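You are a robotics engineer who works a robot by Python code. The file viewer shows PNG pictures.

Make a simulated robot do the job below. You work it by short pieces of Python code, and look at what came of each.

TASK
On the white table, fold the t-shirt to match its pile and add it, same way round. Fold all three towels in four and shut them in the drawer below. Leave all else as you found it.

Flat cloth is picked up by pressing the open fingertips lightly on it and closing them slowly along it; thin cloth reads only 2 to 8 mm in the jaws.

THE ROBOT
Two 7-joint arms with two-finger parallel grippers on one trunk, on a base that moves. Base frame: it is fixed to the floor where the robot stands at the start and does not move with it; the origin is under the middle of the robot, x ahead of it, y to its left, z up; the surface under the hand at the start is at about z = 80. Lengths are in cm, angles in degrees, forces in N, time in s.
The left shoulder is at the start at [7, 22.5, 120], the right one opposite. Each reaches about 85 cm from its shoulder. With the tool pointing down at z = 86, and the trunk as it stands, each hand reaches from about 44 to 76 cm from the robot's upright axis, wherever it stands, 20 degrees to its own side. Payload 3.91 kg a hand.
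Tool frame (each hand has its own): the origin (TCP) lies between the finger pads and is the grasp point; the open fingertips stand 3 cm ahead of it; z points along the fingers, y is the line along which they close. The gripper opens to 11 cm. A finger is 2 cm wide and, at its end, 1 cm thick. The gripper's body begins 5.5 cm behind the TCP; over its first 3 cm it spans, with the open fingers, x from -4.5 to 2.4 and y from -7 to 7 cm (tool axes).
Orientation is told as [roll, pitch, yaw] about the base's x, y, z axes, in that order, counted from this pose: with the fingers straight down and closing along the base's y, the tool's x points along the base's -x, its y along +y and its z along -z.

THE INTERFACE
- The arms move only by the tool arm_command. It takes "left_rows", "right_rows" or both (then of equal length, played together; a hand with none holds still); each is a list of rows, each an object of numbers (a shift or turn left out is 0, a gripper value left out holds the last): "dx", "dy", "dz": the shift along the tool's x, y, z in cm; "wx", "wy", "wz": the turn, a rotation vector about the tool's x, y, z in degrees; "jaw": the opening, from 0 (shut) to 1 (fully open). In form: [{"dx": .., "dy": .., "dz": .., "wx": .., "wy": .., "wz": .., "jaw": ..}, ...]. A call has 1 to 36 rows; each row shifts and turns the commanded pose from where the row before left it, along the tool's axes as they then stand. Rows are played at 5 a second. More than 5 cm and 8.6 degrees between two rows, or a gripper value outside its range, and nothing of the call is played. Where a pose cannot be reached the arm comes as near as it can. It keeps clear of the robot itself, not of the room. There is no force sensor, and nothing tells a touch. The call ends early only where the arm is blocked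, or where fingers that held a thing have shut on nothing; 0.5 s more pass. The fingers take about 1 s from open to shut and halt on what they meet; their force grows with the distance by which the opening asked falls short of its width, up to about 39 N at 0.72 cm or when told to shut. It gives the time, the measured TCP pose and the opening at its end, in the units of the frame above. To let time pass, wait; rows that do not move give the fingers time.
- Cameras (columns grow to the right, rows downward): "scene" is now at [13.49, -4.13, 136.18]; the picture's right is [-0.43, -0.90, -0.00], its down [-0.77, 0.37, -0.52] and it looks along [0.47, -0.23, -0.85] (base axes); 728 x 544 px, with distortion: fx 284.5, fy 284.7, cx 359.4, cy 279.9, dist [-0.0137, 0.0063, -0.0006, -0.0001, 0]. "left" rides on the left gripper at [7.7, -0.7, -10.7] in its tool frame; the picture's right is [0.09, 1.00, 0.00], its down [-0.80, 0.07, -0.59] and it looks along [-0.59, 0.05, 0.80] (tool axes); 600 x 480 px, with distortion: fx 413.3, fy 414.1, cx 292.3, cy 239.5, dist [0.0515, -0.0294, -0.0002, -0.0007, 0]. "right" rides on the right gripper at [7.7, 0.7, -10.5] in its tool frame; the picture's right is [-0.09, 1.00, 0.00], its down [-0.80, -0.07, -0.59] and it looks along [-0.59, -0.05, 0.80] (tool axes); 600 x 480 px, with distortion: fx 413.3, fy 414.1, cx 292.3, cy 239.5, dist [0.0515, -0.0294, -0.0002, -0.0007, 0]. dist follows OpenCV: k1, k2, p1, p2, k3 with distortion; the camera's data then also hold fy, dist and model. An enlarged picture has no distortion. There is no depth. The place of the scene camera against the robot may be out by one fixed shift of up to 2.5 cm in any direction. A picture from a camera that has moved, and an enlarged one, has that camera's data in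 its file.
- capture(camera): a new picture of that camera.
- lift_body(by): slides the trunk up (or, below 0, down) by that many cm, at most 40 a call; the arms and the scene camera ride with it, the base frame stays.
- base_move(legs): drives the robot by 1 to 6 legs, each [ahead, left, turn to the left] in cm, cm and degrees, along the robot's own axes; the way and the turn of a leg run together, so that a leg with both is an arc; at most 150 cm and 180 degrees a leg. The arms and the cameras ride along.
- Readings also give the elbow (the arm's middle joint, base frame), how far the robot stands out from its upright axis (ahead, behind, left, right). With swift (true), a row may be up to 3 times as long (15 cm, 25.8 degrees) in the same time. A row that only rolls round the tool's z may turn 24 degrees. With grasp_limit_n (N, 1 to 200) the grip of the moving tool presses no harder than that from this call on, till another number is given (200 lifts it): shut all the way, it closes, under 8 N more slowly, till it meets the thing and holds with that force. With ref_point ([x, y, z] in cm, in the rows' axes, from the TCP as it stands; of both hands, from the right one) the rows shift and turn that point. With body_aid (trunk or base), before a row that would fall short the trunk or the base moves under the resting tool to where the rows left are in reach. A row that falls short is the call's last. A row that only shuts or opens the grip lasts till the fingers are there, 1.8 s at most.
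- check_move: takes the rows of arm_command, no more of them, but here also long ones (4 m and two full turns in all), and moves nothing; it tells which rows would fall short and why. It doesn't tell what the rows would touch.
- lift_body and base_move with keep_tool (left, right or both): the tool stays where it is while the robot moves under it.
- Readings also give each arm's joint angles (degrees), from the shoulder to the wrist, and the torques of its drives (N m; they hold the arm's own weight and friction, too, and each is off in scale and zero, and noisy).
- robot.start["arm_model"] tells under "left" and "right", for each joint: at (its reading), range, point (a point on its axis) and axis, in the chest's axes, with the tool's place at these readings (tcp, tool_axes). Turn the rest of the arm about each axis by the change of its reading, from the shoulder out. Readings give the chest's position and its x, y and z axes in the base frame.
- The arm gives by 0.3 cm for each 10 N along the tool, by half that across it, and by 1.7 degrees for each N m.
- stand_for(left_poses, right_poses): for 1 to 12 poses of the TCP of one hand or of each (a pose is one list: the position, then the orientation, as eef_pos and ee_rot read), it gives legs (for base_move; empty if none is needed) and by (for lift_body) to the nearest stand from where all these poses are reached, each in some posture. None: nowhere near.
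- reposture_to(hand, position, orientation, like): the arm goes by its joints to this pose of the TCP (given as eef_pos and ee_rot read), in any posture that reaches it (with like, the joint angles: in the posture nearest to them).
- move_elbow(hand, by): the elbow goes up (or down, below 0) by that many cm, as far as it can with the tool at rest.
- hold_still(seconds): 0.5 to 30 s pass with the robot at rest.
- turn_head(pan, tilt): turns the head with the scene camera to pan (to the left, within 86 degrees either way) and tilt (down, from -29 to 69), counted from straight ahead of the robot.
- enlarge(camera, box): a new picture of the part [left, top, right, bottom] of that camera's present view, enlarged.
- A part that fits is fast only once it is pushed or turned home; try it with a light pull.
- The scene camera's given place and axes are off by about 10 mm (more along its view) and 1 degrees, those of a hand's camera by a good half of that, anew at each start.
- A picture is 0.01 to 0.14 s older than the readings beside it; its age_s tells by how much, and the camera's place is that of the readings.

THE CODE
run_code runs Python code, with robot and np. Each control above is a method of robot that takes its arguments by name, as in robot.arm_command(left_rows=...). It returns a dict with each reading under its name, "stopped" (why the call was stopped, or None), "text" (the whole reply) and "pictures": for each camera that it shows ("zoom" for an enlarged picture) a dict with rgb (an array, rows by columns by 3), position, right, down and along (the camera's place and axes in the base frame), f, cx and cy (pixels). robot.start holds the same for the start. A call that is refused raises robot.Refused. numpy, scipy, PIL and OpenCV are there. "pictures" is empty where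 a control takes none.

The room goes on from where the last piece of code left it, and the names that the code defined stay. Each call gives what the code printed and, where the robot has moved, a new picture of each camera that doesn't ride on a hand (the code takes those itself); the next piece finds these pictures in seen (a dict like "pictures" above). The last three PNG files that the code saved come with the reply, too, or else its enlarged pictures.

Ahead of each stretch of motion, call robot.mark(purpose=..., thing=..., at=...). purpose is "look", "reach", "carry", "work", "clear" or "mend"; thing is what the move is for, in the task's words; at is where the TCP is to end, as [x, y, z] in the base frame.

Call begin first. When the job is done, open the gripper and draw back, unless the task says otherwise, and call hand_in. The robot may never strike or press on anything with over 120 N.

Request:
begin()

```text
The code runs in /workdir/runs/start0.
t: 0.0
left_eef_pos: [37.5, -1.28, 83.69]
left_ee_rot: [0.1, 0.1, 0.0]
left_opening: 11.0
left_joint angles: [4.8, -1.9, -39.4, 108.6, 3.7, -113.5, 36.0]
left_joint torques: [6.99, -6.24, 1.11, 6.44, 0.03, -0.02, 0.04]
left_elbow: [11.0, 20.2, 90.3]
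right_eef_pos: [38.1, -33.77, 88.58]
right_ee_rot: [0.0, 0.1, 0.0]
right_opening: 11.0
right_joint angles: [113.5, 74.2, -126.6, 118.9, -74.8, -1.3, 132.5]
right_joint torques: [7.89, -4.62, 4.47, -1.02, 0.03, 0.17, -0.17]
right_elbow: [16.4, -50.9, 122.8]
trunk travel left (down, up): [-69.5, 24.5]
robot x, y, heading: [0.13, -0.54, -0.0]
stands out: [44.0, 26.0, 29.0, 59.0]
chest position: [0.35, -0.22, 119.97]
chest axes: [[1.0, 0.0, -0.0029], [0.0, 1.0, 0.0019], [0.0029, -0.0019, 1.0]]
head pan, tilt: [-25.6, 58.2]
at 0 s; pictures: scene
```

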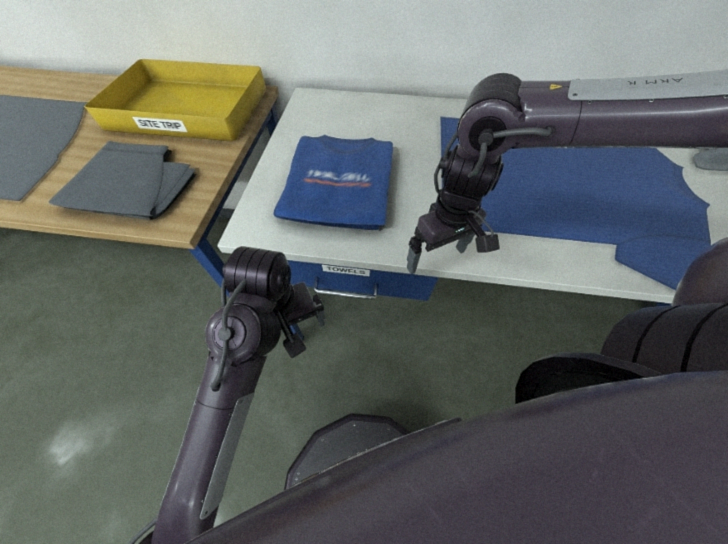

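```python
import json
s=robot.start
for k,v in s.items():
    if k=='pictures':
        for c,p in v.items():
            print(c,{kk:(vv if kk!='rgb' else vv.shape) for kk,vv in p.items()})
    else: print(k,v)
r=robot.enlarge(camera='scene',box=[220,70,460,320])
print(r['text'])
import os; print(os.getcwd(), os.listdir('.'))
```

```text
stopped None
text t: 0.0
left_eef_pos: [37.5, -1.28, 83.69]
left_ee_rot: [0.1, 0.1, 0.0]
left_opening: 11.0
left_joint angles: [4.8, -1.9, -39.4, 108.6, 3.7, -113.5, 36.0]
left_joint torques: [6.99, -6.24, 1.11, 6.44, 0.03, -0.02, 0.04]
left_elbow: [11.0, 20.2, 90.3]
right_eef_pos: [38.1, -33.77, 88.58]
right_ee_rot: [0.0, 0.1, 0.0]
right_opening: 11.0
right_joint angles: [113.5, 74.2, -126.6, 118.9, -74.8, -1.3, 132.5]
right_joint torques: [7.89, -4.62, 4.47, -1.02, 0.03, 0.17, -0.17]
right_elbow: [16.4, -50.9, 122.8]
trunk travel left (down, up): [-69.5, 24.5]
robot x, y, heading: [0.13, -0.54, -0.0]
stands out: [44.0, 26.0, 29.0, 59.0]
chest position: [0.35, -0.22, 119.97]
chest axes: [[1.0, 0.0, -0.0029], [0.0, 1.0, 0.0019], [0.0029, -0.0019, 1.0]]
head pan, tilt: [-25.6, 58.2]
t 0.0
left_eef_pos [37.5, -1.28, 83.69]
left_ee_rot [0.1, 0.1, 0.0]
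left_opening 11.0
left_joint angles [4.8, -1.9, -39.4, 108.6, 3.7, -113.5, 36.0]
left_joint torques [6.99, -6.24, 1.11, 6.44, 0.03, -0.02, 0.04]
left_elbow [11.0, 20.2, 90.3]
right_eef_pos [38.1, -33.77, 88.58]
right_ee_rot [0.0, 0.1, 0.0]
right_opening 11.0
right_joint angles [113.5, 74.2, -126.6, 118.9, -74.8, -1.3, 132.5]
right_joint torques [7.89, -4.62, 4.47, -1.02, 0.03, 0.17, -0.17]
right_elbow [16.4, -50.9, 122.8]
trunk travel left (down, up) [-69.5, 24.5]
robot x, y, heading [0.13, -0.54, -0.0]
stands out [44.0, 26.0, 29.0, 59.0]
chest position [0.35, -0.22, 119.97]
chest axes [[1.0, 0.0, -0.0029], [0.0, 1.0, 0.0019], [0.0029, -0.0019, 1.0]]
head pan, tilt [-25.6, 58.2]
scene {'position': array([ 13.49,  -4.13, 136.18]), 'right': array([-4.315e-01, -9.021e-01, -4.000e-04]), 'down': array([-0.7685,  0.3678, -0.5236]), 'along': array([ 0.4725, -0.2256, -0.8519]), 'f': 284.5, 'cx': 359.4, 'cy': 279.9, 'fy': 284.7, 'dist': array([-0.0137,  0.0063, -0.0006, -0.0001,  0.    ]), 'model': 'radial', 'age_s': 0.044, 'rgb': (544, 728, 3)}
right {'position': array([ 30.53, -33.17,  99.15]), 'right': array([ 0.0879,  0.9962, -0.0016]), 'down': array([ 0.8016, -0.0697,  0.5938]), 'along': array([ 0.5914, -0.0534, -0.8046]), 'f': 413.3, 'cx': 292.3, 'cy': 239.5, 'fy': 414.1, 'dist': array([ 0.0515, -0.0294, -0.0002, -0.0007,  0.    ]), 'model': 'radial', 'age_s': 0.028, 'rgb': (480, 600, 3)}
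left {'position': array([29.81, -1.92, 94.39]), 'right': array([-8.690e-02,  9.962e-01, -1.000e-04]), 'down': array([0.8017, 0.07  , 0.5937]), 'along': array([ 0.5914,  0.0516, -0.8048]), 'f': 413.3, 'cx': 292.3, 'cy': 239.5, 'fy': 414.1, 'dist': array([ 0.0515, -0.0294, -0.0002, -0.0007,  0.    ]), 'model': 'radial', 'age_s': 0.026, 'rgb': (480, 600, 3)}
arm_model {'left': {'at': [4.76, -1.94, -39.4, 108.62, 3.74, -113.48, 35.96], 'range': [[-66.0, 170.0], [-23.0, 147.0], [-147.0, 147.0], [2.0, 144.0], [-84.0, 84.0], [-115.0, 115.0], [-172.0, 172.0]], 'point': [[6.65, 15.72, 0.01], [6.65, 22.72, 0.0], [7.42, 22.4, -8.96], [10.76, 20.38, -29.7], [31.38, 3.11, -20.06], [36.93, -0.93, -17.04], [36.96, -0.94, -22.54]], 'axis': [[0.0, -1.0, 0.0019], [0.9963, 0.0002, 0.0858], [-0.0858, 0.0357, 0.9957], [-0.6346, -0.7724, -0.027], [-0.3266, 0.2363, 0.9152], [-0.5876, -0.8091, -0.0007], [-0.0045, 0.0024, 1.0]], 'slides': [False, False, False, False, False, False, False], 'tcp': [37.02, -0.97, -36.04], 'tool_axes': [[-1.0, 0.0006, -0.0045], [0.0006, 1.0, -0.0024], [0.0045, -0.0024, -1.0]]}, 'right': {'at': [113.47, 74.16, -126.6, 118.89, -74.81, -1.32, 132.52], 'range': [[-66.0, 170.0], [-23.0, 147.0], [-147.0, 147.0], [2.0, 144.0], [-84.0, 84.0], [-115.0, 115.0], [-172.0, 172.0]], 'point': [[6.65, -15.28, 0.07], [6.65, -22.28, 0.08], [8.9, -30.93, 1.08], [16.04, -50.7, 2.94], [37.58, -33.47, -4.53], [37.49, -33.37, -12.03], [37.52, -33.39, -17.53]], 'axis': [[0.0, -1.0, 0.0019], [0.401, -0.0017, -0.9161], [0.25, -0.9618, 0.1112], [0.2035, 0.1645, 0.9652], [0.6762, -0.7365, -0.0171], [0.7366, 0.6763, 0.0009], [0.0047, -0.0038, -1.0]], 'slides': [False, False, False, False, False, False, False], 'tcp': [37.58, -33.44, -31.03], 'tool_axes': [[-1.0, -0.0006, -0.0047], [-0.0006, 1.0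, -0.0038], [0.0047, -0.0038, -1.0]]}}
2.16 times; it has an f, cx and cy of its own
/workdir/runs/start0 ['now.json', '.link', '.new', '.mark', '.shown', 'printed.txt', 'pics']
at 0 s; pictures: 002_zoom.png
```

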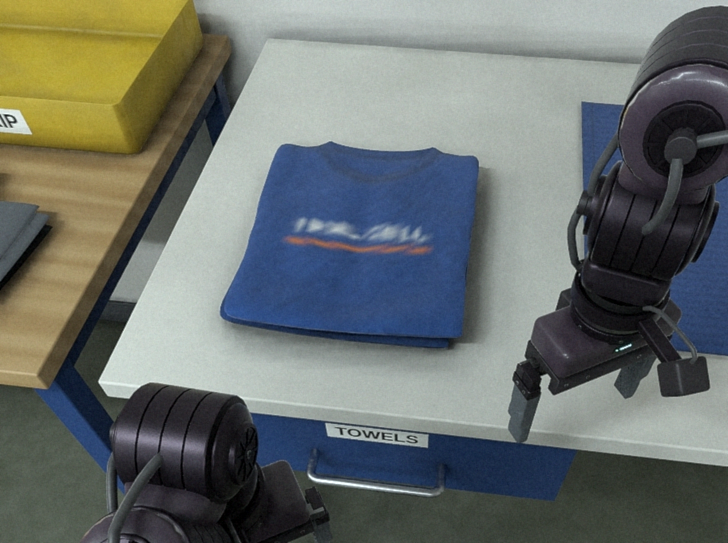

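```python
import cv2
from PIL import Image
from scipy.spatial.transform import Rotation as Rot
def save(p,name,scale=1):
    im=Image.fromarray(p['rgb'] if isinstance(p,dict) else p)
    if scale!=1: im=im.resize((int(im.width*scale),int(im.height*scale)),Image.LANCZOS)
    im.save(name)
def ray(p,u,v):
    K=np.array([[p['f'],0,p['cx']],[0,p.get('fy',p['f']),p['cy']],[0,0,1.]])
    d=p.get('dist',None)
    if d is None: d=np.zeros(5)
    n=cv2.undistortPoints(np.array([[[u,v]]],float),K,np.array(d,float))[0,0]
    r=n[0]*np.array(p['right'])+n[1]*np.array(p['down'])+np.array(p['along'])
    return r/np.linalg.norm(r)
def onz(p,u,v,z):
    r=ray(p,u,v); o=np.array(p['position']); return o+r*(z-o[2])/r[2]
def proj(p,P):
    P=np.atleast_2d(np.array(P,float))-np.array(p['position'])
    c=np.stack([P@np.array(p['right']),P@np.array(p['down']),P@np.array(p['along'])],1)
    K=np.array([[p['f'],0,p['cx']],[0,p.get('fy',p['f']),p['cy']],[0,0,1.]])
    d=p.get('dist',None)
    if d is None: d=np.zeros(5)
    return cv2.projectPoints(c,np.zeros(3),np.zeros(3),K,np.array(d,float))[0][:,0]
def tri(obs):
    A=np.zeros((3,3));b=np.zeros(3)
    for p,u,v in obs:
        r=ray(p,u,v);M=np.eye(3)-np.outer(r,r);A+=M;b+=M@np.array(p['position'])
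    P=np.linalg.solve(A,b)
    return P,[np.round(proj(p,P)[0]-[u,v],1) for p,u,v in obs]
np.set_printoptions(precision=2,suppress=True,linewidth=160)
S0=robot.start['pictures']['scene']; L0=robot.start['pictures']['left']; R0=robot.start['pictures']['right']
save(L0,'l0.png'); save(R0,'r0.png')
robot.mark(purpose='look',thing='white table with t-shirt and towels',at=[38.1,-33.8,88.6])
r=robot.turn_head(pan=-62,tilt=42)
print(r['text'])
```

```text
t: 1.4
left_eef_pos: [37.51, -1.33, 83.74]
left_ee_rot: [0.1, 0.1, 0.0]
left_opening: 11.0
left_joint angles: [4.9, -2.0, -39.4, 108.5, 3.7, -113.6, 36.0]
left_joint torques: [6.97, -6.15, 1.02, 6.37, 0.01, -0.03, 0.07]
left_elbow: [11.1, 20.2, 90.3]
right_eef_pos: [38.11, -33.82, 88.58]
right_ee_rot: [0.1, 0.1, 0.0]
right_opening: 11.0
right_joint angles: [113.5, 74.2, -126.6, 118.8, -74.8, -1.2, 132.4]
right_joint torques: [7.84, -4.89, 4.44, -1.01, 0.02, 0.19, -0.17]
right_elbow: [16.4, -50.9, 122.8]
trunk travel left (down, up): [-69.5, 24.5]
robot x, y, heading: [0.13, -0.54, -0.0]
stands out: [44.0, 26.0, 29.0, 59.0]
chest position: [0.35, -0.23, 119.97]
chest axes: [[1.0, 0.0, -0.0029], [0.0, 1.0, 0.0019], [0.0029, -0.0019, 1.0]]
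head pan, tilt: [-62.1, 42.1]
at 1 s; pictures: scene, l0.png, r0.png
```

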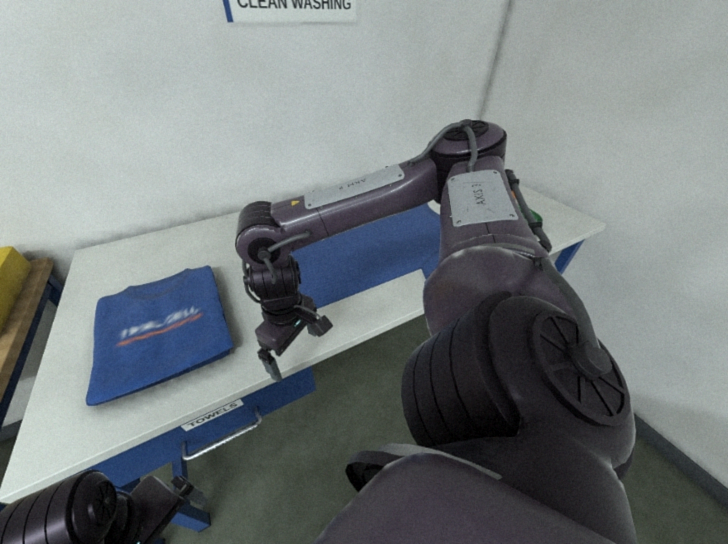

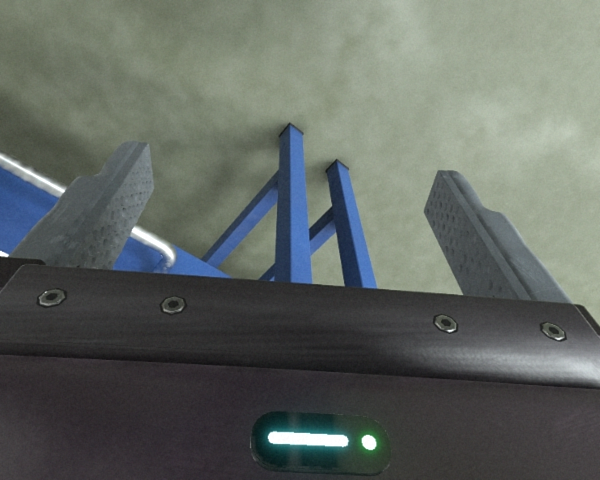

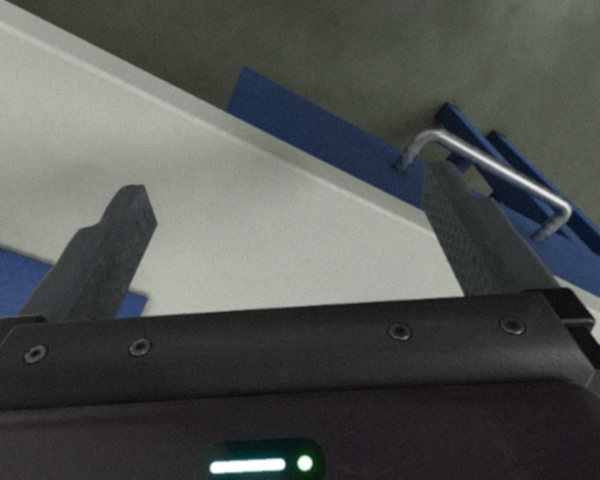

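```python
S1=seen['scene']
print({k:v for k,v in S1.items() if k!='rgb'})
for n,(u,v) in dict(FL=(218,246),BL=(296,88),F2=(672,297),pileFL=(274,213),pileFR=(384,226),pileBR=(393,142),pileBL=(302,136),shirt1=(441,117)).items():
    print(n,onz(S0,u,v,80))
for n,(u,v) in dict(BL=(75,250),FR=(606,226),F2=(424,310),F3=(0,497)).items():
    print(n,onz(S1,u,v,80))
print(tri([(S0,296,88),(S1,75,250)]))
r=robot.enlarge(camera='scene',box=[400,140,640,320])
r=robot.enlarge(camera='scene',box=[200,0,400,100])
```

```text
{'position': array([ 10.71, -10.27, 139.06]), 'right': array([-0.88, -0.47,  0.  ]), 'down': array([-0.32,  0.59, -0.74]), 'along': array([ 0.35, -0.65, -0.67]), 'f': 284.5, 'cx': 359.4, 'cy': 279.9, 'fy': 284.7, 'dist': array([-0.01,  0.01, -0.  , -0.  ,  0.  ]), 'model': 'radial', 'age_s': 0.034}
FL [68.96  8.7  80.  ]
BL [136.49 -34.92  80.  ]
F2 [ 10.16 -80.48  80.  ]
pileFL [73.87 -7.29 80.  ]
pileFR [ 56.83 -31.99  80.  ]
pileBR [ 88.15 -52.15  80.  ]
pileBL [104.41 -26.11  80.  ]
shirt1 [ 93.93 -75.11  80.  ]
BL [136.32 -34.53  80.  ]
FR [ -29.96 -141.26   80.  ]
F2 [ 19.49 -65.2   80.  ]
F3 [68.83  8.37 80.  ]
(array([130.29, -33.37,  82.83]), [array([-0., -0.]), array([-0.,  0.])])
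at 1 s; pictures: 005_zoom.png, 006_zoom.png
```

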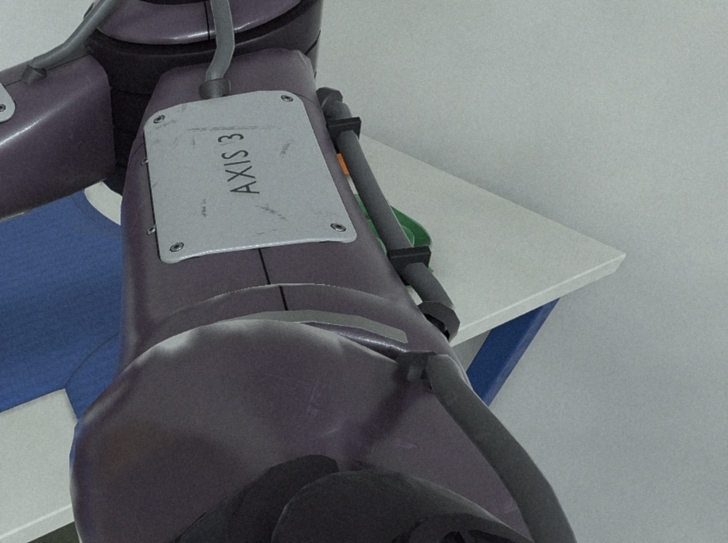

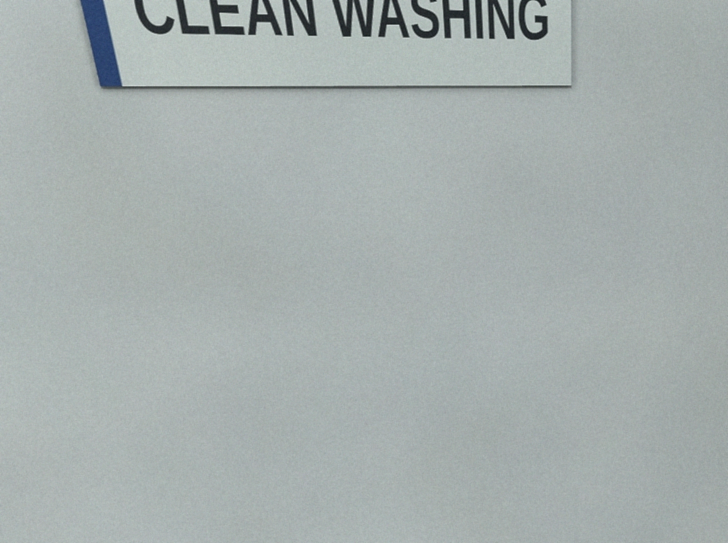

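```python
def plane(p,a,b):
    n=np.cross(ray(p,*a),ray(p,*b)); n/=np.linalg.norm(n); return n, n@np.array(p['position'])
for z in (76,78,79,80,81,82):
    a=onz(S0,218,246,z);b=onz(S0,672,297,z)
    d=(b-a)/np.linalg.norm(b-a); n=np.array([-d[1],d[0],0])
    q=[onz(R0,0,30,z),onz(R0,420,233,z)]
    print(z,np.degrees(np.arctan2(n[1],n[0])),[(x-a)@n for x in q])
AM=robot.start['arm_model']
def fk(hand,q,chest=None):
    m=AM[hand]; R=np.eye(3); t=np.zeros(3); pts=[]
    for i in range(7):
        ax=np.array(m['axis'][i]);ax=ax/np.linalg.norm(ax);pt=np.array(m['point'][i])
        pts.append(R@pt+t)
        Ri=Rot.from_rotvec(ax*np.radians(q[i]-m['at'][i])).as_matrix()
        t=R@(pt-Ri@pt)+t; R=R@Ri
    return R@np.array(m['tcp'])+t, R@np.array(m['tool_axes']).T, np.array(pts)
for h in ('left','right'):
    p,R,pts=fk(h,[0]*7); print(h,p,R,pts,sep='\n')
r=robot.enlarge(camera='scene',box=[60,240,330,480])
```

```text
76 -33.396937187952496 [np.float64(-1.2508620219522286), np.float64(-1.4295681396490183)]
78 -33.396937187952496 [np.float64(-0.7677442710375175), np.float64(-0.9310114152831819)]
79 -33.3969371879525 [np.float64(-0.526185395580158), np.float64(-0.6817330531002673)]
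80 -33.39693718795249 [np.float64(-0.28462652012282497), np.float64(-0.43245469091736355)]
81 -33.396937187952496 [np.float64(-0.04306764466547545), np.float64(-0.183176328734449)]
82 -33.396937187952496 [np.float64(0.19849123079189251), np.float64(0.0661020334484726)]
left
[  6.9   22.57 -85.01]
[[-1. -0.  0.]
 [-0.  1. -0.]
 [-0. -0. -1.]]
[[  6.65  15.72   0.01]
 [  6.65  22.72  -0.  ]
 [  6.67  22.7   -9.  ]
 [  8.74  22.67 -30.  ]
 [  6.83  22.62 -58.51]
 [  6.84  22.6  -66.01]
 [  6.86  22.59 -71.51]]
right
[  6.89 -22.45 -84.92]
[[-1.  0.  0.]
 [ 0.  1. -0.]
 [-0. -0. -1.]]
[[  6.65 -15.28   0.07]
 [  6.65 -22.28   0.08]
 [  6.67 -22.3   -8.91]
 [  8.73 -22.33 -29.91]
 [  6.81 -22.4  -58.42]
 [  6.84 -22.41 -65.92]
 [  6.85 -22.42 -71.42]]
at 1 s; pictures: 007_zoom.png
```

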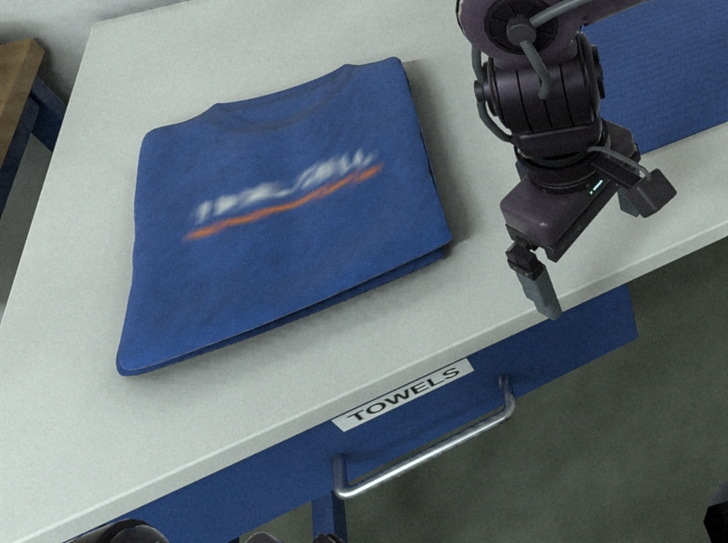

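```python
from scipy.spatial.transform import Slerp
TH=np.radians(-33.4)
TV=np.array([np.cos(TH),np.sin(TH),0]); TU=np.array([np.sin(TH),-np.cos(TH),0]); TO=np.array([68.96,8.7,0])
MT=np.stack([TU,TV,[0,0,1]],1)
def W(p): return TO+MT@np.array(p,float)
def T(P): return MT.T@(np.array(P,float)-TO)
RD=np.diag([-1.,1,-1])
def Rrpy(rpy): return Rot.from_euler('xyz',rpy,degrees=True).as_matrix()@RD
def rpy(R): return Rot.from_matrix(R@RD).as_euler('xyz',degrees=True)
ST={}
def upd(r):
    for k,v in r.items():
        if k not in('pictures','text'): ST[k]=v
    return r
upd(robot.start); 
r=robot.capture(camera='scene'); print([k for k in r]); upd(r)
def pose(h): return np.array(ST[h+'_eef_pos'],float),Rrpy(ST[h+'_ee_rot'])
def torows(p0,R0,samples):
    rows=[];p=p0.copy();R=R0.copy()
    for (q,Q,j) in samples:
        d=R.T@(q-p); w=Rot.from_matrix(R.T@Q).as_rotvec(degrees=True)
        row=dict(dx=d[0],dy=d[1],dz=d[2],wx=w[0],wy=w[1],wz=w[2])
        row={k:float(round(v,4)) for k,v in row.items()}
        if j is not None: row['jaw']=float(np.clip(j,0,1))
        rows.append(row);p=q;R=Q
    return rows
def chk(**tg):
    kw={}
    for h,l in tg.items():
        p,R=pose(h); kw[h+'_rows']=torows(p,R,[(np.array(a,float),b,None) for a,b in l])
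    r=robot.check_move(**kw); return r['text']
print(chk(left=[([36,36,100],Rrpy([0,0,0]))],right=[([36,-38,100],Rrpy([0,0,0]))]))
for n,(u,v) in dict(hemfar=(441,117),arm1=(617,245),sl1=(615,261),sl2=(675,288),c1=(683,166),c2=(709,205),c3=(660,148),bodyn=(490,232),tw=(697,160),pileFL=(274,213)).items():
    print(n,T(onz(S0,u,v,80)))
print(T(onz(R0,148,297,80)))
print('base front',onz(S0,355,414,30),onz(S0,288,480,30))
```

```text
['stopped', 'text', 'taken', 'pictures']
left hand would fall short: row 1 (row 1: joint 6 at its end (1 is at the shoulder); short by 38.2 cm and 0.0 degrees; another posture of the arm reaches the last pose; with body_aid the robot looks for a place from which the rows are in reach)
right hand would fall short: row 1 (row 1: joint 3, 5 at its end (1 is at the shoulder); short by 4.4 cm and 0.0 degrees; another posture of the arm reaches the last pose; with body_aid the robot looks for a place from which the rows are in reach)
hemfar [56.22 66.98 80.  ]
arm1 [99.54 14.   80.  ]
sl1 [97.39  8.72 80.  ]
sl2 [108.52   2.59  80.  ]
c1 [130.12  49.47  80.  ]
c2 [129.5  32.3  80. ]
c3 [126.93  58.31  80.  ]
bodyn [68.07 13.98 80.  ]
tw [135.73  53.15  80.  ]
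pileFL [10.65 12.9  80.  ]
[55.35 11.79 80.  ]
base front [24.68 -7.78 30.  ] [16.75 18.68 30.  ]
at 1 s; pictures: scene
```

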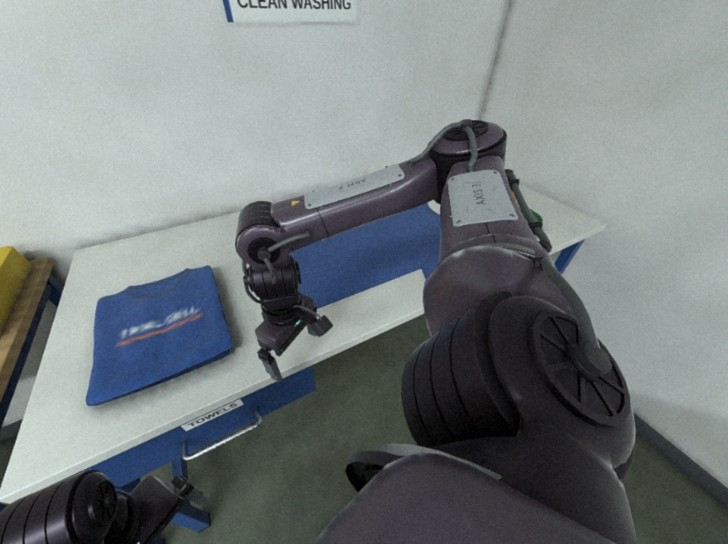

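```python
import time
from scipy.optimize import least_squares
def rodr(ax,th):
    K=np.array([[0,-ax[2],ax[1]],[ax[2],0,-ax[0]],[-ax[1],ax[0],0]])
    return np.eye(3)+np.sin(th)[:,None,None]*K+(1-np.cos(th))[:,None,None]*(K@K)
MD={h:dict(ax=np.array(AM[h]['axis'])/np.linalg.norm(AM[h]['axis'],axis=1)[:,None],pt=np.array(AM[h]['point']),at=np.array(AM[h]['at']),lo=np.array(AM[h]['range'])[:,0],hi=np.array(AM[h]['range'])[:,1],tcp=np.array(AM[h]['tcp']),Rt=Rot.from_matrix(np.array(AM[h]['tool_axes']).T).as_matrix()) for h in('left','right')}
def fkv(h,Q):
    m=MD[h];N=len(Q);R=np.tile(np.eye(3),(N,1,1));t=np.zeros((N,3));P=[];A=[]
    for i in range(7):
        P.append(R@m['pt'][i]+t);A.append(R@m['ax'][i])
        Ri=rodr(m['ax'][i],np.radians(Q[:,i]-m['at'][i]))
        t=np.einsum('nij,nj->ni',R,m['pt'][i]-Ri@m['pt'][i])+t;R=R@Ri
    return R@m['tcp']+t,R@m['Rt'],np.stack(P,1),np.stack(A,1)
def ikv(h,p,R,Q,it=40,mar=0):
    m=MD[h];Q=Q.copy()
    for k in range(it):
        x,Rx,P,A=fkv(h,Q)
        e=np.concatenate([p-x,20*Rot.from_matrix(R@Rx.transpose(0,2,1)).as_rotvec()],1)
        J=np.concatenate([np.cross(A,x[:,None]-P),20*A],2).transpose(0,2,1)
        for rep in range(2):
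            dq=np.degrees(np.einsum('nji,nj->ni',J,np.linalg.solve(J@J.transpose(0,2,1)+1.0*np.eye(6),e[...,None])[...,0]))
            if rep==0:
                blk=((Q<=m['lo']+mar+1e-6)&(dq<0))|((Q>=m['hi']-mar-1e-6)&(dq>0)); J=J*(~blk)[:,None,:]
        s=np.maximum(1,np.abs(dq).max(1)/25);Q=np.clip(Q+dq/s[:,None],m['lo']+mar,m['hi']-mar)
    x,Rx,P,A=fkv(h,Q)
    err=np.linalg.norm(p-x,axis=1)+20*np.linalg.norm(Rot.from_matrix(R@Rx.transpose(0,2,1)).as_rotvec(),axis=1)
    return Q,err,P
rng=np.random.default_rng(0)
def sols(h,p,R,n=60,mar=3):
    m=MD[h];Q=rng.uniform(m['lo'],m['hi'],(n,7));Q[:,6]*=0.5
    Q,err,P=ikv(h,np.array(p,float),R,Q,mar=mar);ok=err<0.2
    return Q[ok],P[ok]
def reachmap(h,z,R,xs,ys,n=16,mar=3):
    m=MD[h];G=np.array([[x,y,z] for x in xs for y in ys],float)
    Pp=np.repeat(G,n,0);Q=rng.uniform(m['lo'],m['hi'],(len(Pp),7));Q[:,6]*=0.5
    Q,err,P=ikv(h,Pp,R,Q,mar=mar);ok=((err<0.2)&(Q[:,0]>-30)&(np.abs(P[:,3,1])>15)).reshape(len(xs),len(ys),n)
    print('z',z,'   ',' '.join('%3d'%y for y in ys))
    for i,x in enumerate(xs): print('x %3d     '%x,' '.join('%3d'%ok[i,j].sum() if ok[i,j].any() else '  .' for j in range(len(ys))))
t=time.time()
xs=range(80,15,-5);ys=range(60,-31,-10)
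for z in(-22,-37,-47,-57): reachmap('left',z,RD,xs,ys)
print(time.time()-t)
```

```text
z -22      60  50  40  30  20  10   0 -10 -20 -30
x  80        .   .   .   .   .   .   .   .   .   .
x  75        .   .   .   .   .   .   .   .   .   .
x  70        .   .   2   4   6   4   .   .   .   .
x  65        .   2   7   5   1   .   .   .   .   .
x  60        2   1   4   1   3   3   3   .   .   .
x  55        5   4   2   2   1   1   .   .   .   .
x  50        4   5   2   .   .   1   1   .   .   .
x  45        1   3   1   1   2   1   .   .   .   .
x  40        7   6   6   4   3   .   .   .   .   .
x  35        3   6   5   6   3   2   .   .   .   .
x  30       11   5   4   1   .   .   1   .   .   .
x  25        7   5   4   .   .   .   2   1   .   .
x  20       11   4   .   .   .   .   1   .   .   .
z -37      60  50  40  30  20  10   0 -10 -20 -30
x  80        .   .   .   .   .   .   .   .   .   .
x  75        .   .   .   .   .   .   .   .   .   .
x  70        .   .   .   7   7   .   .   .   .   .
x  65        .   .   6  11   5   4   .   .   .   .
x  60        .   5  10   7   7   9   .   .   .   .
x  55        8   8   7   8   7   7   4   .   .   .
x  50        7   8   7   7   6   8   9   .   .   .
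x  45        5   8   2   9   5   9   5   2   .   .
x  40        9   9  12   3   3   1   6   1   .   .
x  35        9  10   5  10   6   4   .   5   .   .
x  30        6   6  11   5   8   4   2   7   .   .
x  25        5   7   9   2   7   3   3   4   .   .
x  20        9   8   5   .   .   3   2   .   .   .
z -47      60  50  40  30  20  10   0 -10 -20 -30
x  80        .   .   .   .   .   .   .   .   .   .
x  75        .   .   .   .   .   .   .   .   .   .
x  70        .   .   .   .   .   .   .   .   .   .
x  65        .   .   .   6   4   6   .   .   .   .
x  60        .   7   8   9   9   8   1   .   .   .
x  55        .   9   8   7   7   7   3   .   .   .
x  50        9   8   7   6   4   8   6   .   .   .
x  45        9  10  11   8  10   7   9   .   .   .
x  40        9   9   7   7   7   6   9   4   .   .
x  35       11   9   7   5   3   5   8   7   .   .
x  30        9   8  11   4  10   5   2   8   .   .
x  25       11   9   8   2   5   6   5   2   .   .
x  20        7   9   8   1   2   2   3   5   .   .
z -57      60  50  40  30  20  10   0 -10 -20 -30
x  80        .   .   .   .   .   .   .   .   .   .
x  75        .   .   .   .   .   .   .   .   .   .
x  70        .   .   .   .   .   .   .   .   .   .
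x  65        .   .   .   .   .   .   .   .   .   .
x  60        .   .   .   8  10   .   .   .   .   .
x  55        .   .   9   8   6   3   .   .   .   .
x  50        .   5   7  10   7   8   2   .   .   .
x  45        6   9  10   8   7   9   5   .   .   .
x  40        5   9   7   3  10   4   6   2   .   .
x  35        9  12  13   6   9   3   2   6   .   .
x  30       10  10   8   5   4   7   6   5   .   .
x  25       15   9   6   4   1  10   5   5   .   .
x  20       10   7   5   4   7   2   5   3   .   .
1.143186092376709
at 1 s; pictures: none, as the robot has not moved
```

```python
def show(h,p,R,n=80,mar=3,k=8):
    Q,P=sols(h,p,R,n,mar)
    o=np.argsort(P[:,3,2])
    for i in o[np.unique(np.linspace(0,len(o)-1,k).astype(int))] if len(o) else []: print(np.round(Q[i]).astype(int),'elbow',np.round(P[i,3]))
    print()
for p in ([38,33,-37],[40,38,-42],[50,20,-49],[35,15,-49],[60,20,-49]):
    print(p); show('left',p,RD)
print('right'); show('right',[38,-33,-37],RD)
```

```text
[38, 33, -37]
[ 54  72 -70 112 -81 -15 127] elbow [16. 51. -6.]
[ 54  72 -70 112 -81 -15 127] elbow [16. 51. -6.]
[ 55  72 -70 112 -81 -15 127] elbow [16. 51. -6.]
[ 62  73 -79 112 -79 -13 127] elbow [16. 51. -5.]
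[  81   73 -101  113  -73  -10  129] elbow [17. 51. -2.]
[-56 123  23 116 -49   1 139] elbow [22. 47.  8.]
[-50 133  11 117 -37   5 144] elbow [24. 44. 12.]
[-49 144   3 118 -26   8 150] elbow [26. 40. 15.]

[40, 38, -42]
[  -1    0   24  106    1 -104  -25] elbow [  8.  23. -30.]
[  -2   14    7  102   50 -108  -55] elbow [  8.  30. -29.]
[  14  -13   50  100  -64 -111   13] elbow [ 15.  18. -28.]
[ 28  66 -42  97 -81 -22 109] elbow [ 14.  50. -11.]
[ 29  67 -44  97 -80 -22 109] elbow [ 14.  50. -11.]
[  76   72 -103  100  -65   -9  117] elbow [17. 51. -3.]
[ 103   66 -138  102  -53   -2  123] elbow [20. 50.  2.]
[-59 144  -1 105 -18  10 145] elbow [28. 40. 11.]

[50, 20, -49]
[ 10  -1  -4  81   3 -92   1] elbow [ 14.  22. -29.]
[ 11  -1  -6  81  14 -92  -8] elbow [ 14.  22. -29.]
[ 13  -1 -11  78  40 -91 -30] elbow [ 15.  22. -29.]
[ 21   4   2  68 -76 -87  72] elbow [ 19.  25. -27.]
[ 22  -9  -6  66  81 -84 -72] elbow [ 20.  18. -27.]
[ 40  27 -47  66 -81 -44 108] elbow [ 25.  35. -20.]
[ 46  30 -60  67 -78 -35 113] elbow [ 27.  36. -18.]
[  88   24 -137   77  -43    8  148] elbow [35. 33. -2.]

[35, 15, -49]
[-10  -6   3 102 -70 -96  65] elbow [  3.  20. -30.]
[ -3  12 -37 101  80 -98 -42] elbow [  7.  28. -30.]
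[-14  -2  -3 106 -45 -93  47] elbow [  1.  22. -30.]
[-14   8 -23 107  31 -93  -7] elbow [  2.  26. -29.]
[-16   6 -18 108  14 -92   6] elbow [  1.  25. -29.]
[-16   4 -14 109  -1 -92  16] elbow [  0.  24. -29.]
[ 56  42 -93 103 -69 -30 146] elbow [ 26.  41. -14.]
[  82   32 -129  106  -50  -17  160] elbow [33. 37. -5.]

[60, 20, -49]
[ 32  -2  -3  51   1 -84   2] elbow [ 24.  22. -24.]
[ 33  -4  -3  50  15 -83 -11] elbow [ 25.  21. -24.]
[ 34  -5  -2  49  23 -83 -19] elbow [ 25.  20. -24.]
[ 40 -10   5  40  49 -75 -45] elbow [ 27.  18. -21.]
[ 42 -12   9  37  54 -72 -51] elbow [ 28.  17. -20.]
[ 56  11 -43  25 -67 -46  80] elbow [ 32.  27. -15.]
[ 64  10 -75  21 -69 -18  95] elbow [ 34.  26. -13.]
[  82  -13  144   44   40   30 -139] elbow [36. 17. -6.]

right
[ 52  72 -67 111 -81 -15 126] elbow [ 16. -50.  -6.]
[ 52  72 -67 111 -81 -15 126] elbow [ 16. -50.  -6.]
[ 68  73 -86 112 -76 -12 127] elbow [ 16. -50.  -4.]
[  89   72 -111  113  -70   -8  129] elbow [ 18. -50.  -1.]
[ 110   67 -137  114  -61   -4  132] elbow [ 19. -49.   3.]
[-58 120  27 115 -52   0 136] elbow [ 21. -48.   7.]
[-57 121  24 115 -50   1 137] elbow [ 21. -47.   8.]
[-51 130  14 116 -41   4 142] elbow [ 23. -45.  11.]
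at 1 s; pictures: none, as the robot has not moved
```

```python
def base():
    return np.array(ST['robot x, y, heading'],float)
def brief():
    b=base(); print('t',ST['t'],'base uv',T([b[0],b[1],0])[:2],'hd',round(b[2]+33.4,1),'chest z',ST['chest position'][2],'stopped',ST.get('stopped'))
    for h in('left','right'):
        print(' ',h,'T',T(ST[h+'_eef_pos']),'rpyT',rpy(Rot.from_euler('z',-TH).as_matrix()@pose(h)[1]).round(1),'open',ST[h+'_opening'],'q',np.round(ST[h+'_joint angles']).astype(int))
def legto(u,v,hd=0):
    b=base();P=W([u,v,0]);d=P[:2]-b[:2];a=np.radians(b[2])
    return [float(d[0]*np.cos(a)+d[1]*np.sin(a)),float(-d[0]*np.sin(a)+d[1]*np.cos(a)),float(hd-33.4-b[2])]
robot.mark(purpose='reach',thing='t-shirt',at=list(W([125,-6,95])))
r=upd(robot.lift_body(by=15)); brief()
show('right',[36,-36,-42],Rrpy([0,-15,0]))
print(chk(left=[([36,35,93],Rrpy([0,-15,0]))]))
print(Rrpy([0,-15,0]))
```

```text
t 3.8 base uv [ 45.6  -52.38] hd 33.4 chest z 135.02 stopped None
  left T [ 25.69 -20.7   98.61] rpyT [ 0.2  0.2 33.4] open 11.0 q [   5   -2  -40  108    4 -113   36]
  right T [ 52.41  -2.31 103.52] rpyT [ 0.1  0.1 33.4] open 11.0 q [ 113   74 -126  119  -75   -1  132]
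[ -9   0  13 114  81 -95 -92] elbow [  4. -23. -30.]
[-11 -12  22 118  42 -90 -67] elbow [  3. -17. -29.]
[ -9 -20  38 120 -12 -89 -30] elbow [  4. -13. -28.]
[-20  44  14 114 -78 -45  89] elbow [  1. -44. -20.]
[ 27  86 -62 118 -46 -24 111] elbow [  9. -52.  -3.]
[ 106   84 -144  119  -41  -22  114] elbow [ 11. -52.  -0.]
[106  -7 144 119  40 -22 169] elbow [ 36. -20.   7.]
[-56 143 -11 120  -1 -15 141] elbow [ 27. -41.  12.]

left hand would fall short: row 1 (row 1: the arm would meet the robot's body; short by 20.7 cm and 9.0 degrees; another posture of the arm reaches the last pose; with body_aid the robot looks for a place from which the rows are in reach)
[[-0.97  0.    0.26]
 [ 0.    1.    0.  ]
 [-0.26  0.   -0.97]]
at 4 s; pictures: scene
```

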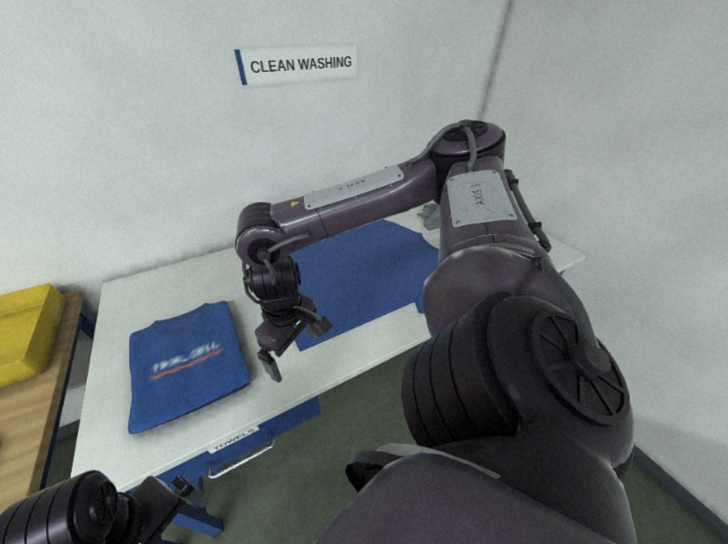

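```python
r=upd(robot.reposture_to(hand='right',position=[40,-35,94],orientation=[0,-15,0],like=[0,0,18,105,0,-90,-20])); brief()
print(chk(left=[([44,15,95],Rrpy([0,-12,0])),([40,34,94],Rrpy([0,-15,0]))]))
```

```text
Traceback (most recent call last):
  File "code9", line 2, in <module>
    r=upd(robot.reposture_to(hand='right',position=[40,-35,94],orientation=[0,-15,0],like=[0,0,18,105,0,-90,-20])); brief()
          ~~~~~~~~~~~~~~~~~~^^^^^^^^^^^^^^^^^^^^^^^^^^^^^^^^^^^^^^^^^^^^^^^^^^^^^^^^^^^^^^^^^^^^^^^^^^^^^^^^^^^^^
Refused: it found no way there; nothing moved
at 4 s; pictures: scene
```

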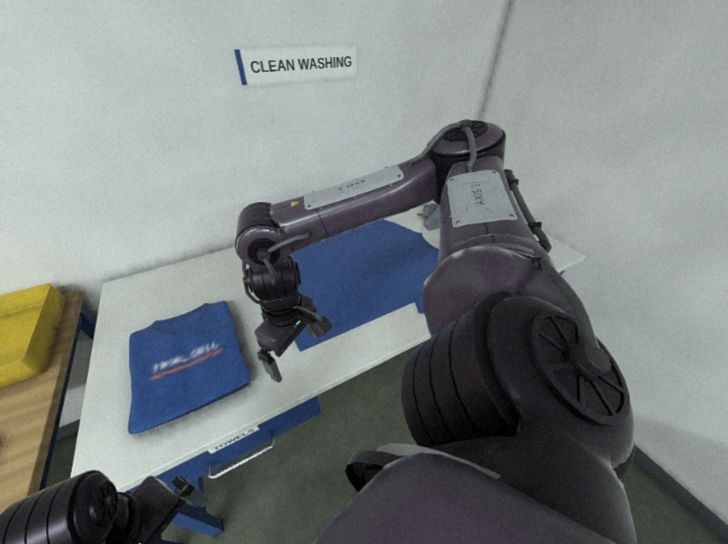

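```python
def jpath(h,q1,q0=None,n=11):
    q0=np.array(ST[h+'_joint angles']) if q0 is None else np.array(q0)
    Q=q0+(np.array(q1)-q0)*np.linspace(0,1,n)[:,None]
    x,R,P,A=fkv(h,Q); return x,R,P
for q1 in ([0,0,18,105,0,-90,-20],[10,10,0,95,0,-80,0],[20,15,-10,90,-30,-70,30]):
    x,R,P=jpath('right',q1); print(q1); print(np.c_[x,P[:,3]].round(0))
for tgt in ([[44,15,95],[0,-12,0]],[[40,30,94],[0,-25,0]],[[45,30,94],[0,-25,0]],[[48,10,96],[0,-25,0]]):
    print(tgt,chk(left=[(tgt[0],Rrpy(tgt[1]))]))
```

```text
[0, 0, 18, 105, 0, -90, -20]
[[ 38. -33. -31.  16. -51.   3.]
 [ 45. -27. -29.  20. -49.   2.]
 [ 51. -19. -27.  24. -47.   0.]
 [ 54. -10. -23.  26. -45.  -3.]
 [ 57.  -3. -17.  28. -42.  -8.]
 [ 59.  -1. -12.  28. -39. -13.]
 [ 62.  -4.  -9.  27. -36. -18.]
 [ 64. -11. -11.  24. -33. -22.]
 [ 64. -20. -18.  20. -30. -26.]
 [ 59. -29. -29.  15. -26. -29.]
 [ 47. -35. -41.   9. -23. -30.]]
[10, 10, 0, 95, 0, -80, 0]
[[ 38. -33. -31.  16. -51.   3.]
 [ 45. -29. -30.  20. -49.   2.]
 [ 51. -22. -28.  23. -48.   0.]
 [ 55. -14. -25.  25. -46.  -2.]
 [ 59.  -8. -21.  27. -43.  -6.]
 [ 62.  -5. -17.  28. -41. -10.]
 [ 64.  -5. -15.  27. -39. -15.]
 [ 66.  -9. -15.  25. -36. -19.]
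 [ 67. -16. -19.  23. -33. -23.]
 [ 64. -24. -28.  19. -30. -26.]
 [ 57. -31. -38.  14. -28. -29.]]
[20, 15, -10, 90, -30, -70, 30]
[[ 38. -33. -31.  16. -51.   3.]
 [ 44. -30. -30.  19. -49.   2.]
 [ 49. -25. -29.  22. -48.   1.]
 [ 54. -19. -27.  25. -46.  -1.]
 [ 57. -14. -25.  27. -44.  -5.]
 [ 60.  -9. -22.  28. -42.  -8.]
 [ 62.  -7. -21.  28. -40. -12.]
 [ 65.  -8. -20.  27. -37. -16.]
 [ 66. -11. -22.  25. -35. -20.]
 [ 66. -16. -27.  22. -32. -24.]
 [ 63. -21. -35.  19. -30. -27.]]
[[44, 15, 95], [0, -12, 0]] every row is in reach
[[40, 30, 94], [0, -25, 0]] left hand would fall short: row 1 (row 1: the arm would meet the robot's body; short by 4.4 cm and 3.0 degrees; another posture of the arm reaches the last pose; with body_aid the robot looks for a place from which the rows are in reach)
[[45, 30, 94], [0, -25, 0]] every row is in reach
[[48, 10, 96], [0, -25, 0]] every row is in reach
at 4 s; pictures: scene
```

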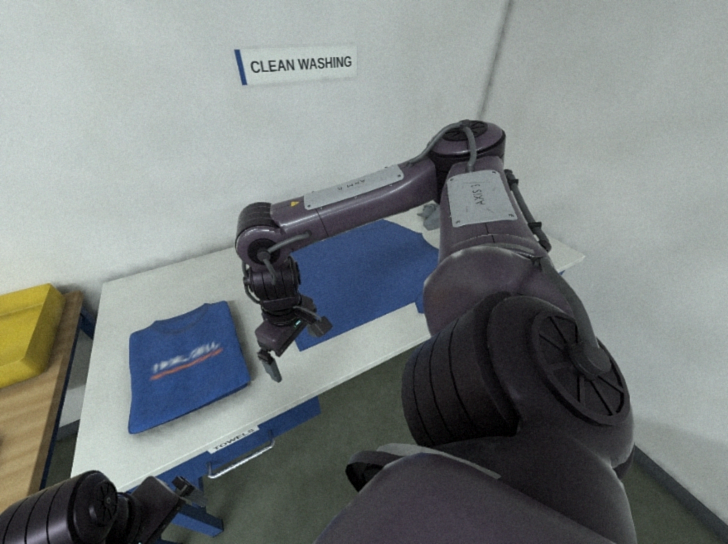

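```python
r=upd(robot.base_move(legs=[legto(92,-45)])); brief()
RTB=Rot.from_euler('z',TH).as_matrix()
def RT(roll=0,pitch=0,yaw=0): return RTB@Rrpy([roll,pitch,yaw])
def tilt(yaw=0,fwd=0,side=0):
    # yaw of the hand, then fingers leaned ahead (fwd, toward +v) and to the right (side, toward +u), table axes
    return Rot.from_rotvec(-TV*np.radians(side)).as_matrix()@Rot.from_rotvec(TU*np.radians(fwd)).as_matrix()@RT(0,0,yaw)
print(T(TO+tilt(0,20,0)[:,2]),T(TO+tilt(0,0,20)[:,2]))
for tg in ([126,8,96],[122,12,96],[118,14,97]):
    try:
        r=upd(robot.reposture_to(hand='right',position=list(W(tg)),orientation=list(rpy(tilt(0,20))),like=[20,8,5,85,0,-80,-10])); brief(); break
    except robot.Refused as e: print(tg,e)
```

```text
t 7.0 base uv [ 91.04 -59.01] hd 0.3 chest z 135.02 stopped None
  left T [ 91.9  -21.25  98.64] rpyT [-0.   0.2  0.1] open 11.0 q [   5   -2  -39  109    4 -114   36]
  right T [124.41 -20.6  103.58] rpyT [-0.   0.2  0.2] open 11.0 q [ 113   74 -126  119  -75   -1  133]
[-0.    0.34 -0.94] [ 0.34  0.   -0.94]
t 12.4 base uv [ 91.05 -59.01] hd 0.3 chest z 134.99 stopped None
  left T [ 92.08 -21.35  98.67] rpyT [0.1 0.1 0.1] open 11.0 q [   5   -2  -40  109    4 -114   36]
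  right T [126.     7.99  96.01] rpyT [ -0.1 -20.   -0.1] open 11.0 q [ 34   5  16  64  -4 -78 -12]
at 12 s; pictures: scene
```

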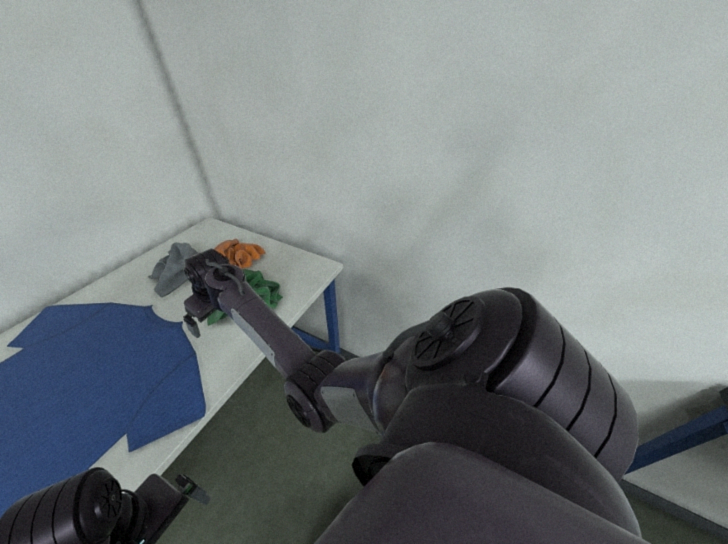

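```python
S2=seen['scene']
Z2=robot.enlarge(camera='scene',box=[130,205,350,370])['pictures']['zoom']; save(Z2,'towels0.png')
def legto(u,v,hd=0):
    b=base();P=W([u,v,0]);d=P[:2]-b[:2];a=np.radians(b[2])
    x=np.array([d[0]*np.cos(a)+d[1]*np.sin(a),-d[0]*np.sin(a)+d[1]*np.cos(a)]);th=np.radians(hd-33.4-b[2])
    if abs(th)>1e-4:
        V=np.array([[np.sin(th),-(1-np.cos(th))],[1-np.cos(th),np.sin(th)]])/th; x=np.linalg.solve(V,x)
    return [float(x[0]),float(x[1]),float(np.degrees(th))]
from scipy.interpolate import PchipInterpolator
def tpose(h):
    p,R=pose(h); return T(p),R
def track(h,keys,dt=0.2):
    # keys: (time, pos in table axes or None, R or None, jaw or None); smooth path through them
    p0,R0=tpose(h); ts=[0];ps=[p0];Rs=[R0];js=[JAW[h]]
    for t,p,R,j in keys:
        ts.append(t);ps.append(ps[-1] if p is None else np.array(p,float));Rs.append(Rs[-1] if R is None else R);js.append(js[-1] if j is None else j)
    tt=np.arange(1,int(round(ts[-1]/dt))+1)*dt; tt=np.minimum(tt,ts[-1])
    te=[-0.3]+ts+[ts[-1]+0.3]
    pad=lambda a:np.array([a[0]]+list(a)+[a[-1]])
    P=PchipInterpolator(te,pad(ps))(tt)
    s=np.clip(PchipInterpolator(te,pad(list(range(len(ts)))))(tt),0,len(ts)-1)
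    RR=Slerp(range(len(ts)),Rot.from_matrix(np.array(Rs)))(s).as_matrix()
    J=np.interp(tt,ts,js)
    return [(W(P[i]),RR[i],J[i]) for i in range(len(tt))]
JAW=dict(left=1.,right=1.)
def play(sm,check=False,quiet=False,**kw):
    n=max(len(v) for v in sm.values())
    sm={h:list(v)+[v[-1]]*(n-len(v)) for h,v in sm.items()}
    rows={h:torows(*pose(h),v) for h,v in sm.items()}
    mx=max(np.linalg.norm([r['dx'],r['dy'],r['dz']]) for v in rows.values() for r in v)
    mr=max(np.linalg.norm([r['wx'],r['wy'],r['wz']]) for v in rows.values() for r in v)
    if check:
        k=int(np.ceil(n/36)); idx=sorted(set(list(range(k-1,n,k))+[n-1]))[-36:]
        return 'n %d step %.1f turn %.1f: '%(n,mx,mr)+robot.check_move(**{h+'_rows':torows(*pose(h),[v[i] for i in idx]) for h,v in sm.items()})['text']
    assert kw.get('swift') or (mx<=5 and mr<=8.6),(mx,mr)
    nc=int(np.ceil(n/36)); cut=np.linspace(0,n,nc+1).astype(int)
    for a,b in zip(cut[:-1],cut[1:]):
        r=upd(robot.arm_command(**{h+'_rows':v[a:b] for h,v in rows.items()},**kw))
        for h in sm:
            if sm[h][b-1][2] is not None: JAW[h]=float(sm[h][b-1][2])
        if r['stopped']: print('STOPPED',r['text']); break
    for h in sm:
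        e=np.linalg.norm(sm[h][-1][0]-pose(h)[0])
        if e>0.4: print('  off',h,(T(pose(h)[0])-T(sm[h][-1][0])))
    if not quiet: brief()
    return r
def go(check=False,quiet=False,kw={},**keys):
    return play({h:track(h,k) for h,k in keys.items()},check=check,quiet=quiet,**kw)
r=upd(robot.base_move(legs=[legto(92,-44)],keep_tool='right')); brief()
k=[(0.8,[82,0,97],tilt(0,10),None),(2.0,[56,4,96],tilt(0,20),None)]
print(go(check=True,left=k))
```

```text
t 16.4 base uv [ 92.16 -44.03] hd -0.4 chest z 134.99 stopped None
  left T [93.35 -6.49 98.64] rpyT [ 0.1  0.2 -0.3] open 11.0 q [   5   -2  -40  108    4 -114   36]
  right T [126.12   7.78  96.03] rpyT [  0. -20.  -0.] open 11.0 q [  8  -5  23 102  -8 -88 -15]
n 10 step 5.9 turn 3.4: every row is in reach
at 16 s; pictures: scene, towels0.png
```

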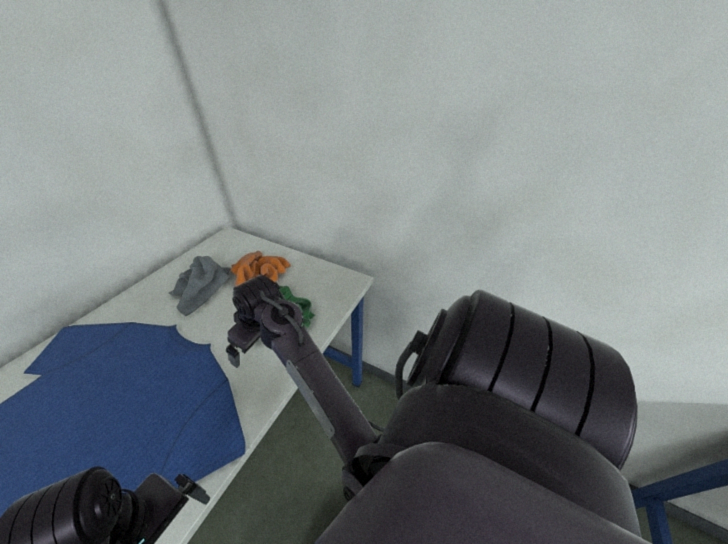

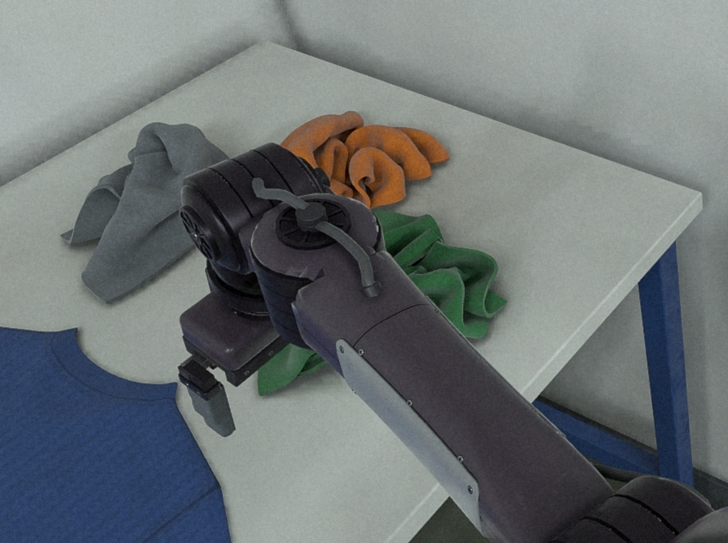

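```python
S3=seen['scene']
robot.mark(purpose='reach',thing='t-shirt hem',at=list(W([55,4,95])))
go(left=[(0.9,[83,0,97],tilt(0,10),None),(2.6,[55,4,95],tilt(0,20),None)])
r=upd(robot.turn_head(pan=0,tilt=52))
S4=robot.capture(camera='scene')['pictures']['scene']
L4=robot.capture(camera='left')['pictures']['left'];R4=robot.capture(camera='right')['pictures']['right']
save(np.hstack([L4['rgb'],R4['rgb']]),'h.png')
def topview(p,z=80,u0=0,u1=180,v0=-10,v1=85,s=6,grid=True):
    us=np.arange(u0,u1,1/s);vs=np.arange(v1,v0,-1/s);U,V=np.meshgrid(us,vs)
    P=TO+np.stack([U.ravel(),V.ravel(),np.full(U.size,z)],1)@MT.T
    D=P-np.array(p['position']);c=np.stack([D@np.array(p[k]) for k in('right','down','along')],1)
    x=c[:,0]/c[:,2];y=c[:,1]/c[:,2];d=p.get('dist',None);d=np.zeros(5) if d is None else d
    r2=x*x+y*y;g=1+d[0]*r2+d[1]*r2**2+d[4]*r2**3
    X=(x*g+2*d[2]*x*y+d[3]*(r2+2*x*x))*p['f']+p['cx'];Y=(y*g+d[2]*(r2+2*y*y)+2*d[3]*x*y)*p.get('fy',p['f'])+p['cy']
    X[(c[:,2]<=0)|(r2>3.2)]=-10
    im=cv2.remap(np.ascontiguousarray(p['rgb']),X.reshape(U.shape).astype('f4'),Y.reshape(U.shape).astype('f4'),cv2.INTER_CUBIC)
    if grid:
        o=im.copy()
        for u in range(int(np.ceil(u0/10))*10,int(u1)+1,10):
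            cv2.line(o,(int((u-u0)*s),0),(int((u-u0)*s),im.shape[0]),(255,255,0),1)
        for v in range(int(np.ceil(v0/10))*10,int(v1)+1,10):
            cv2.line(o,(0,int((v1-v)*s)),(im.shape[1],int((v1-v)*s)),(255,255,0),1)
        im=cv2.addWeighted(o,0.3,im,0.7,0)
        for u in range(int(np.ceil(u0/10))*10,int(u1)+1,10): cv2.putText(im,str(u),(int((u-u0)*s)+2,12),0,0.42,(255,0,0),1)
        for v in range(int(np.ceil(v0/10))*10,int(v1)+1,10): cv2.putText(im,str(v),(2,int((v1-v)*s)-2),0,0.42,(255,0,0),1)
    return im
save(topview(S4,u0=-5,u1=185,s=7),'top.png')
```

```text
t 20.0 base uv [ 92.16 -44.03] hd -0.4 chest z 134.99 stopped None
  left T [54.92  3.89 95.06] rpyT [ -0.2 -20.1   0.3] open 11.0 q [  5 -10  32 106 -10 -88 -23]
  right T [126.02   7.75  96.08] rpyT [ -0.1 -20.   -0. ] open 11.0 q [  8  -5  23 102  -8 -88 -15]
at 22 s; pictures: scene, h.png, top.png
```

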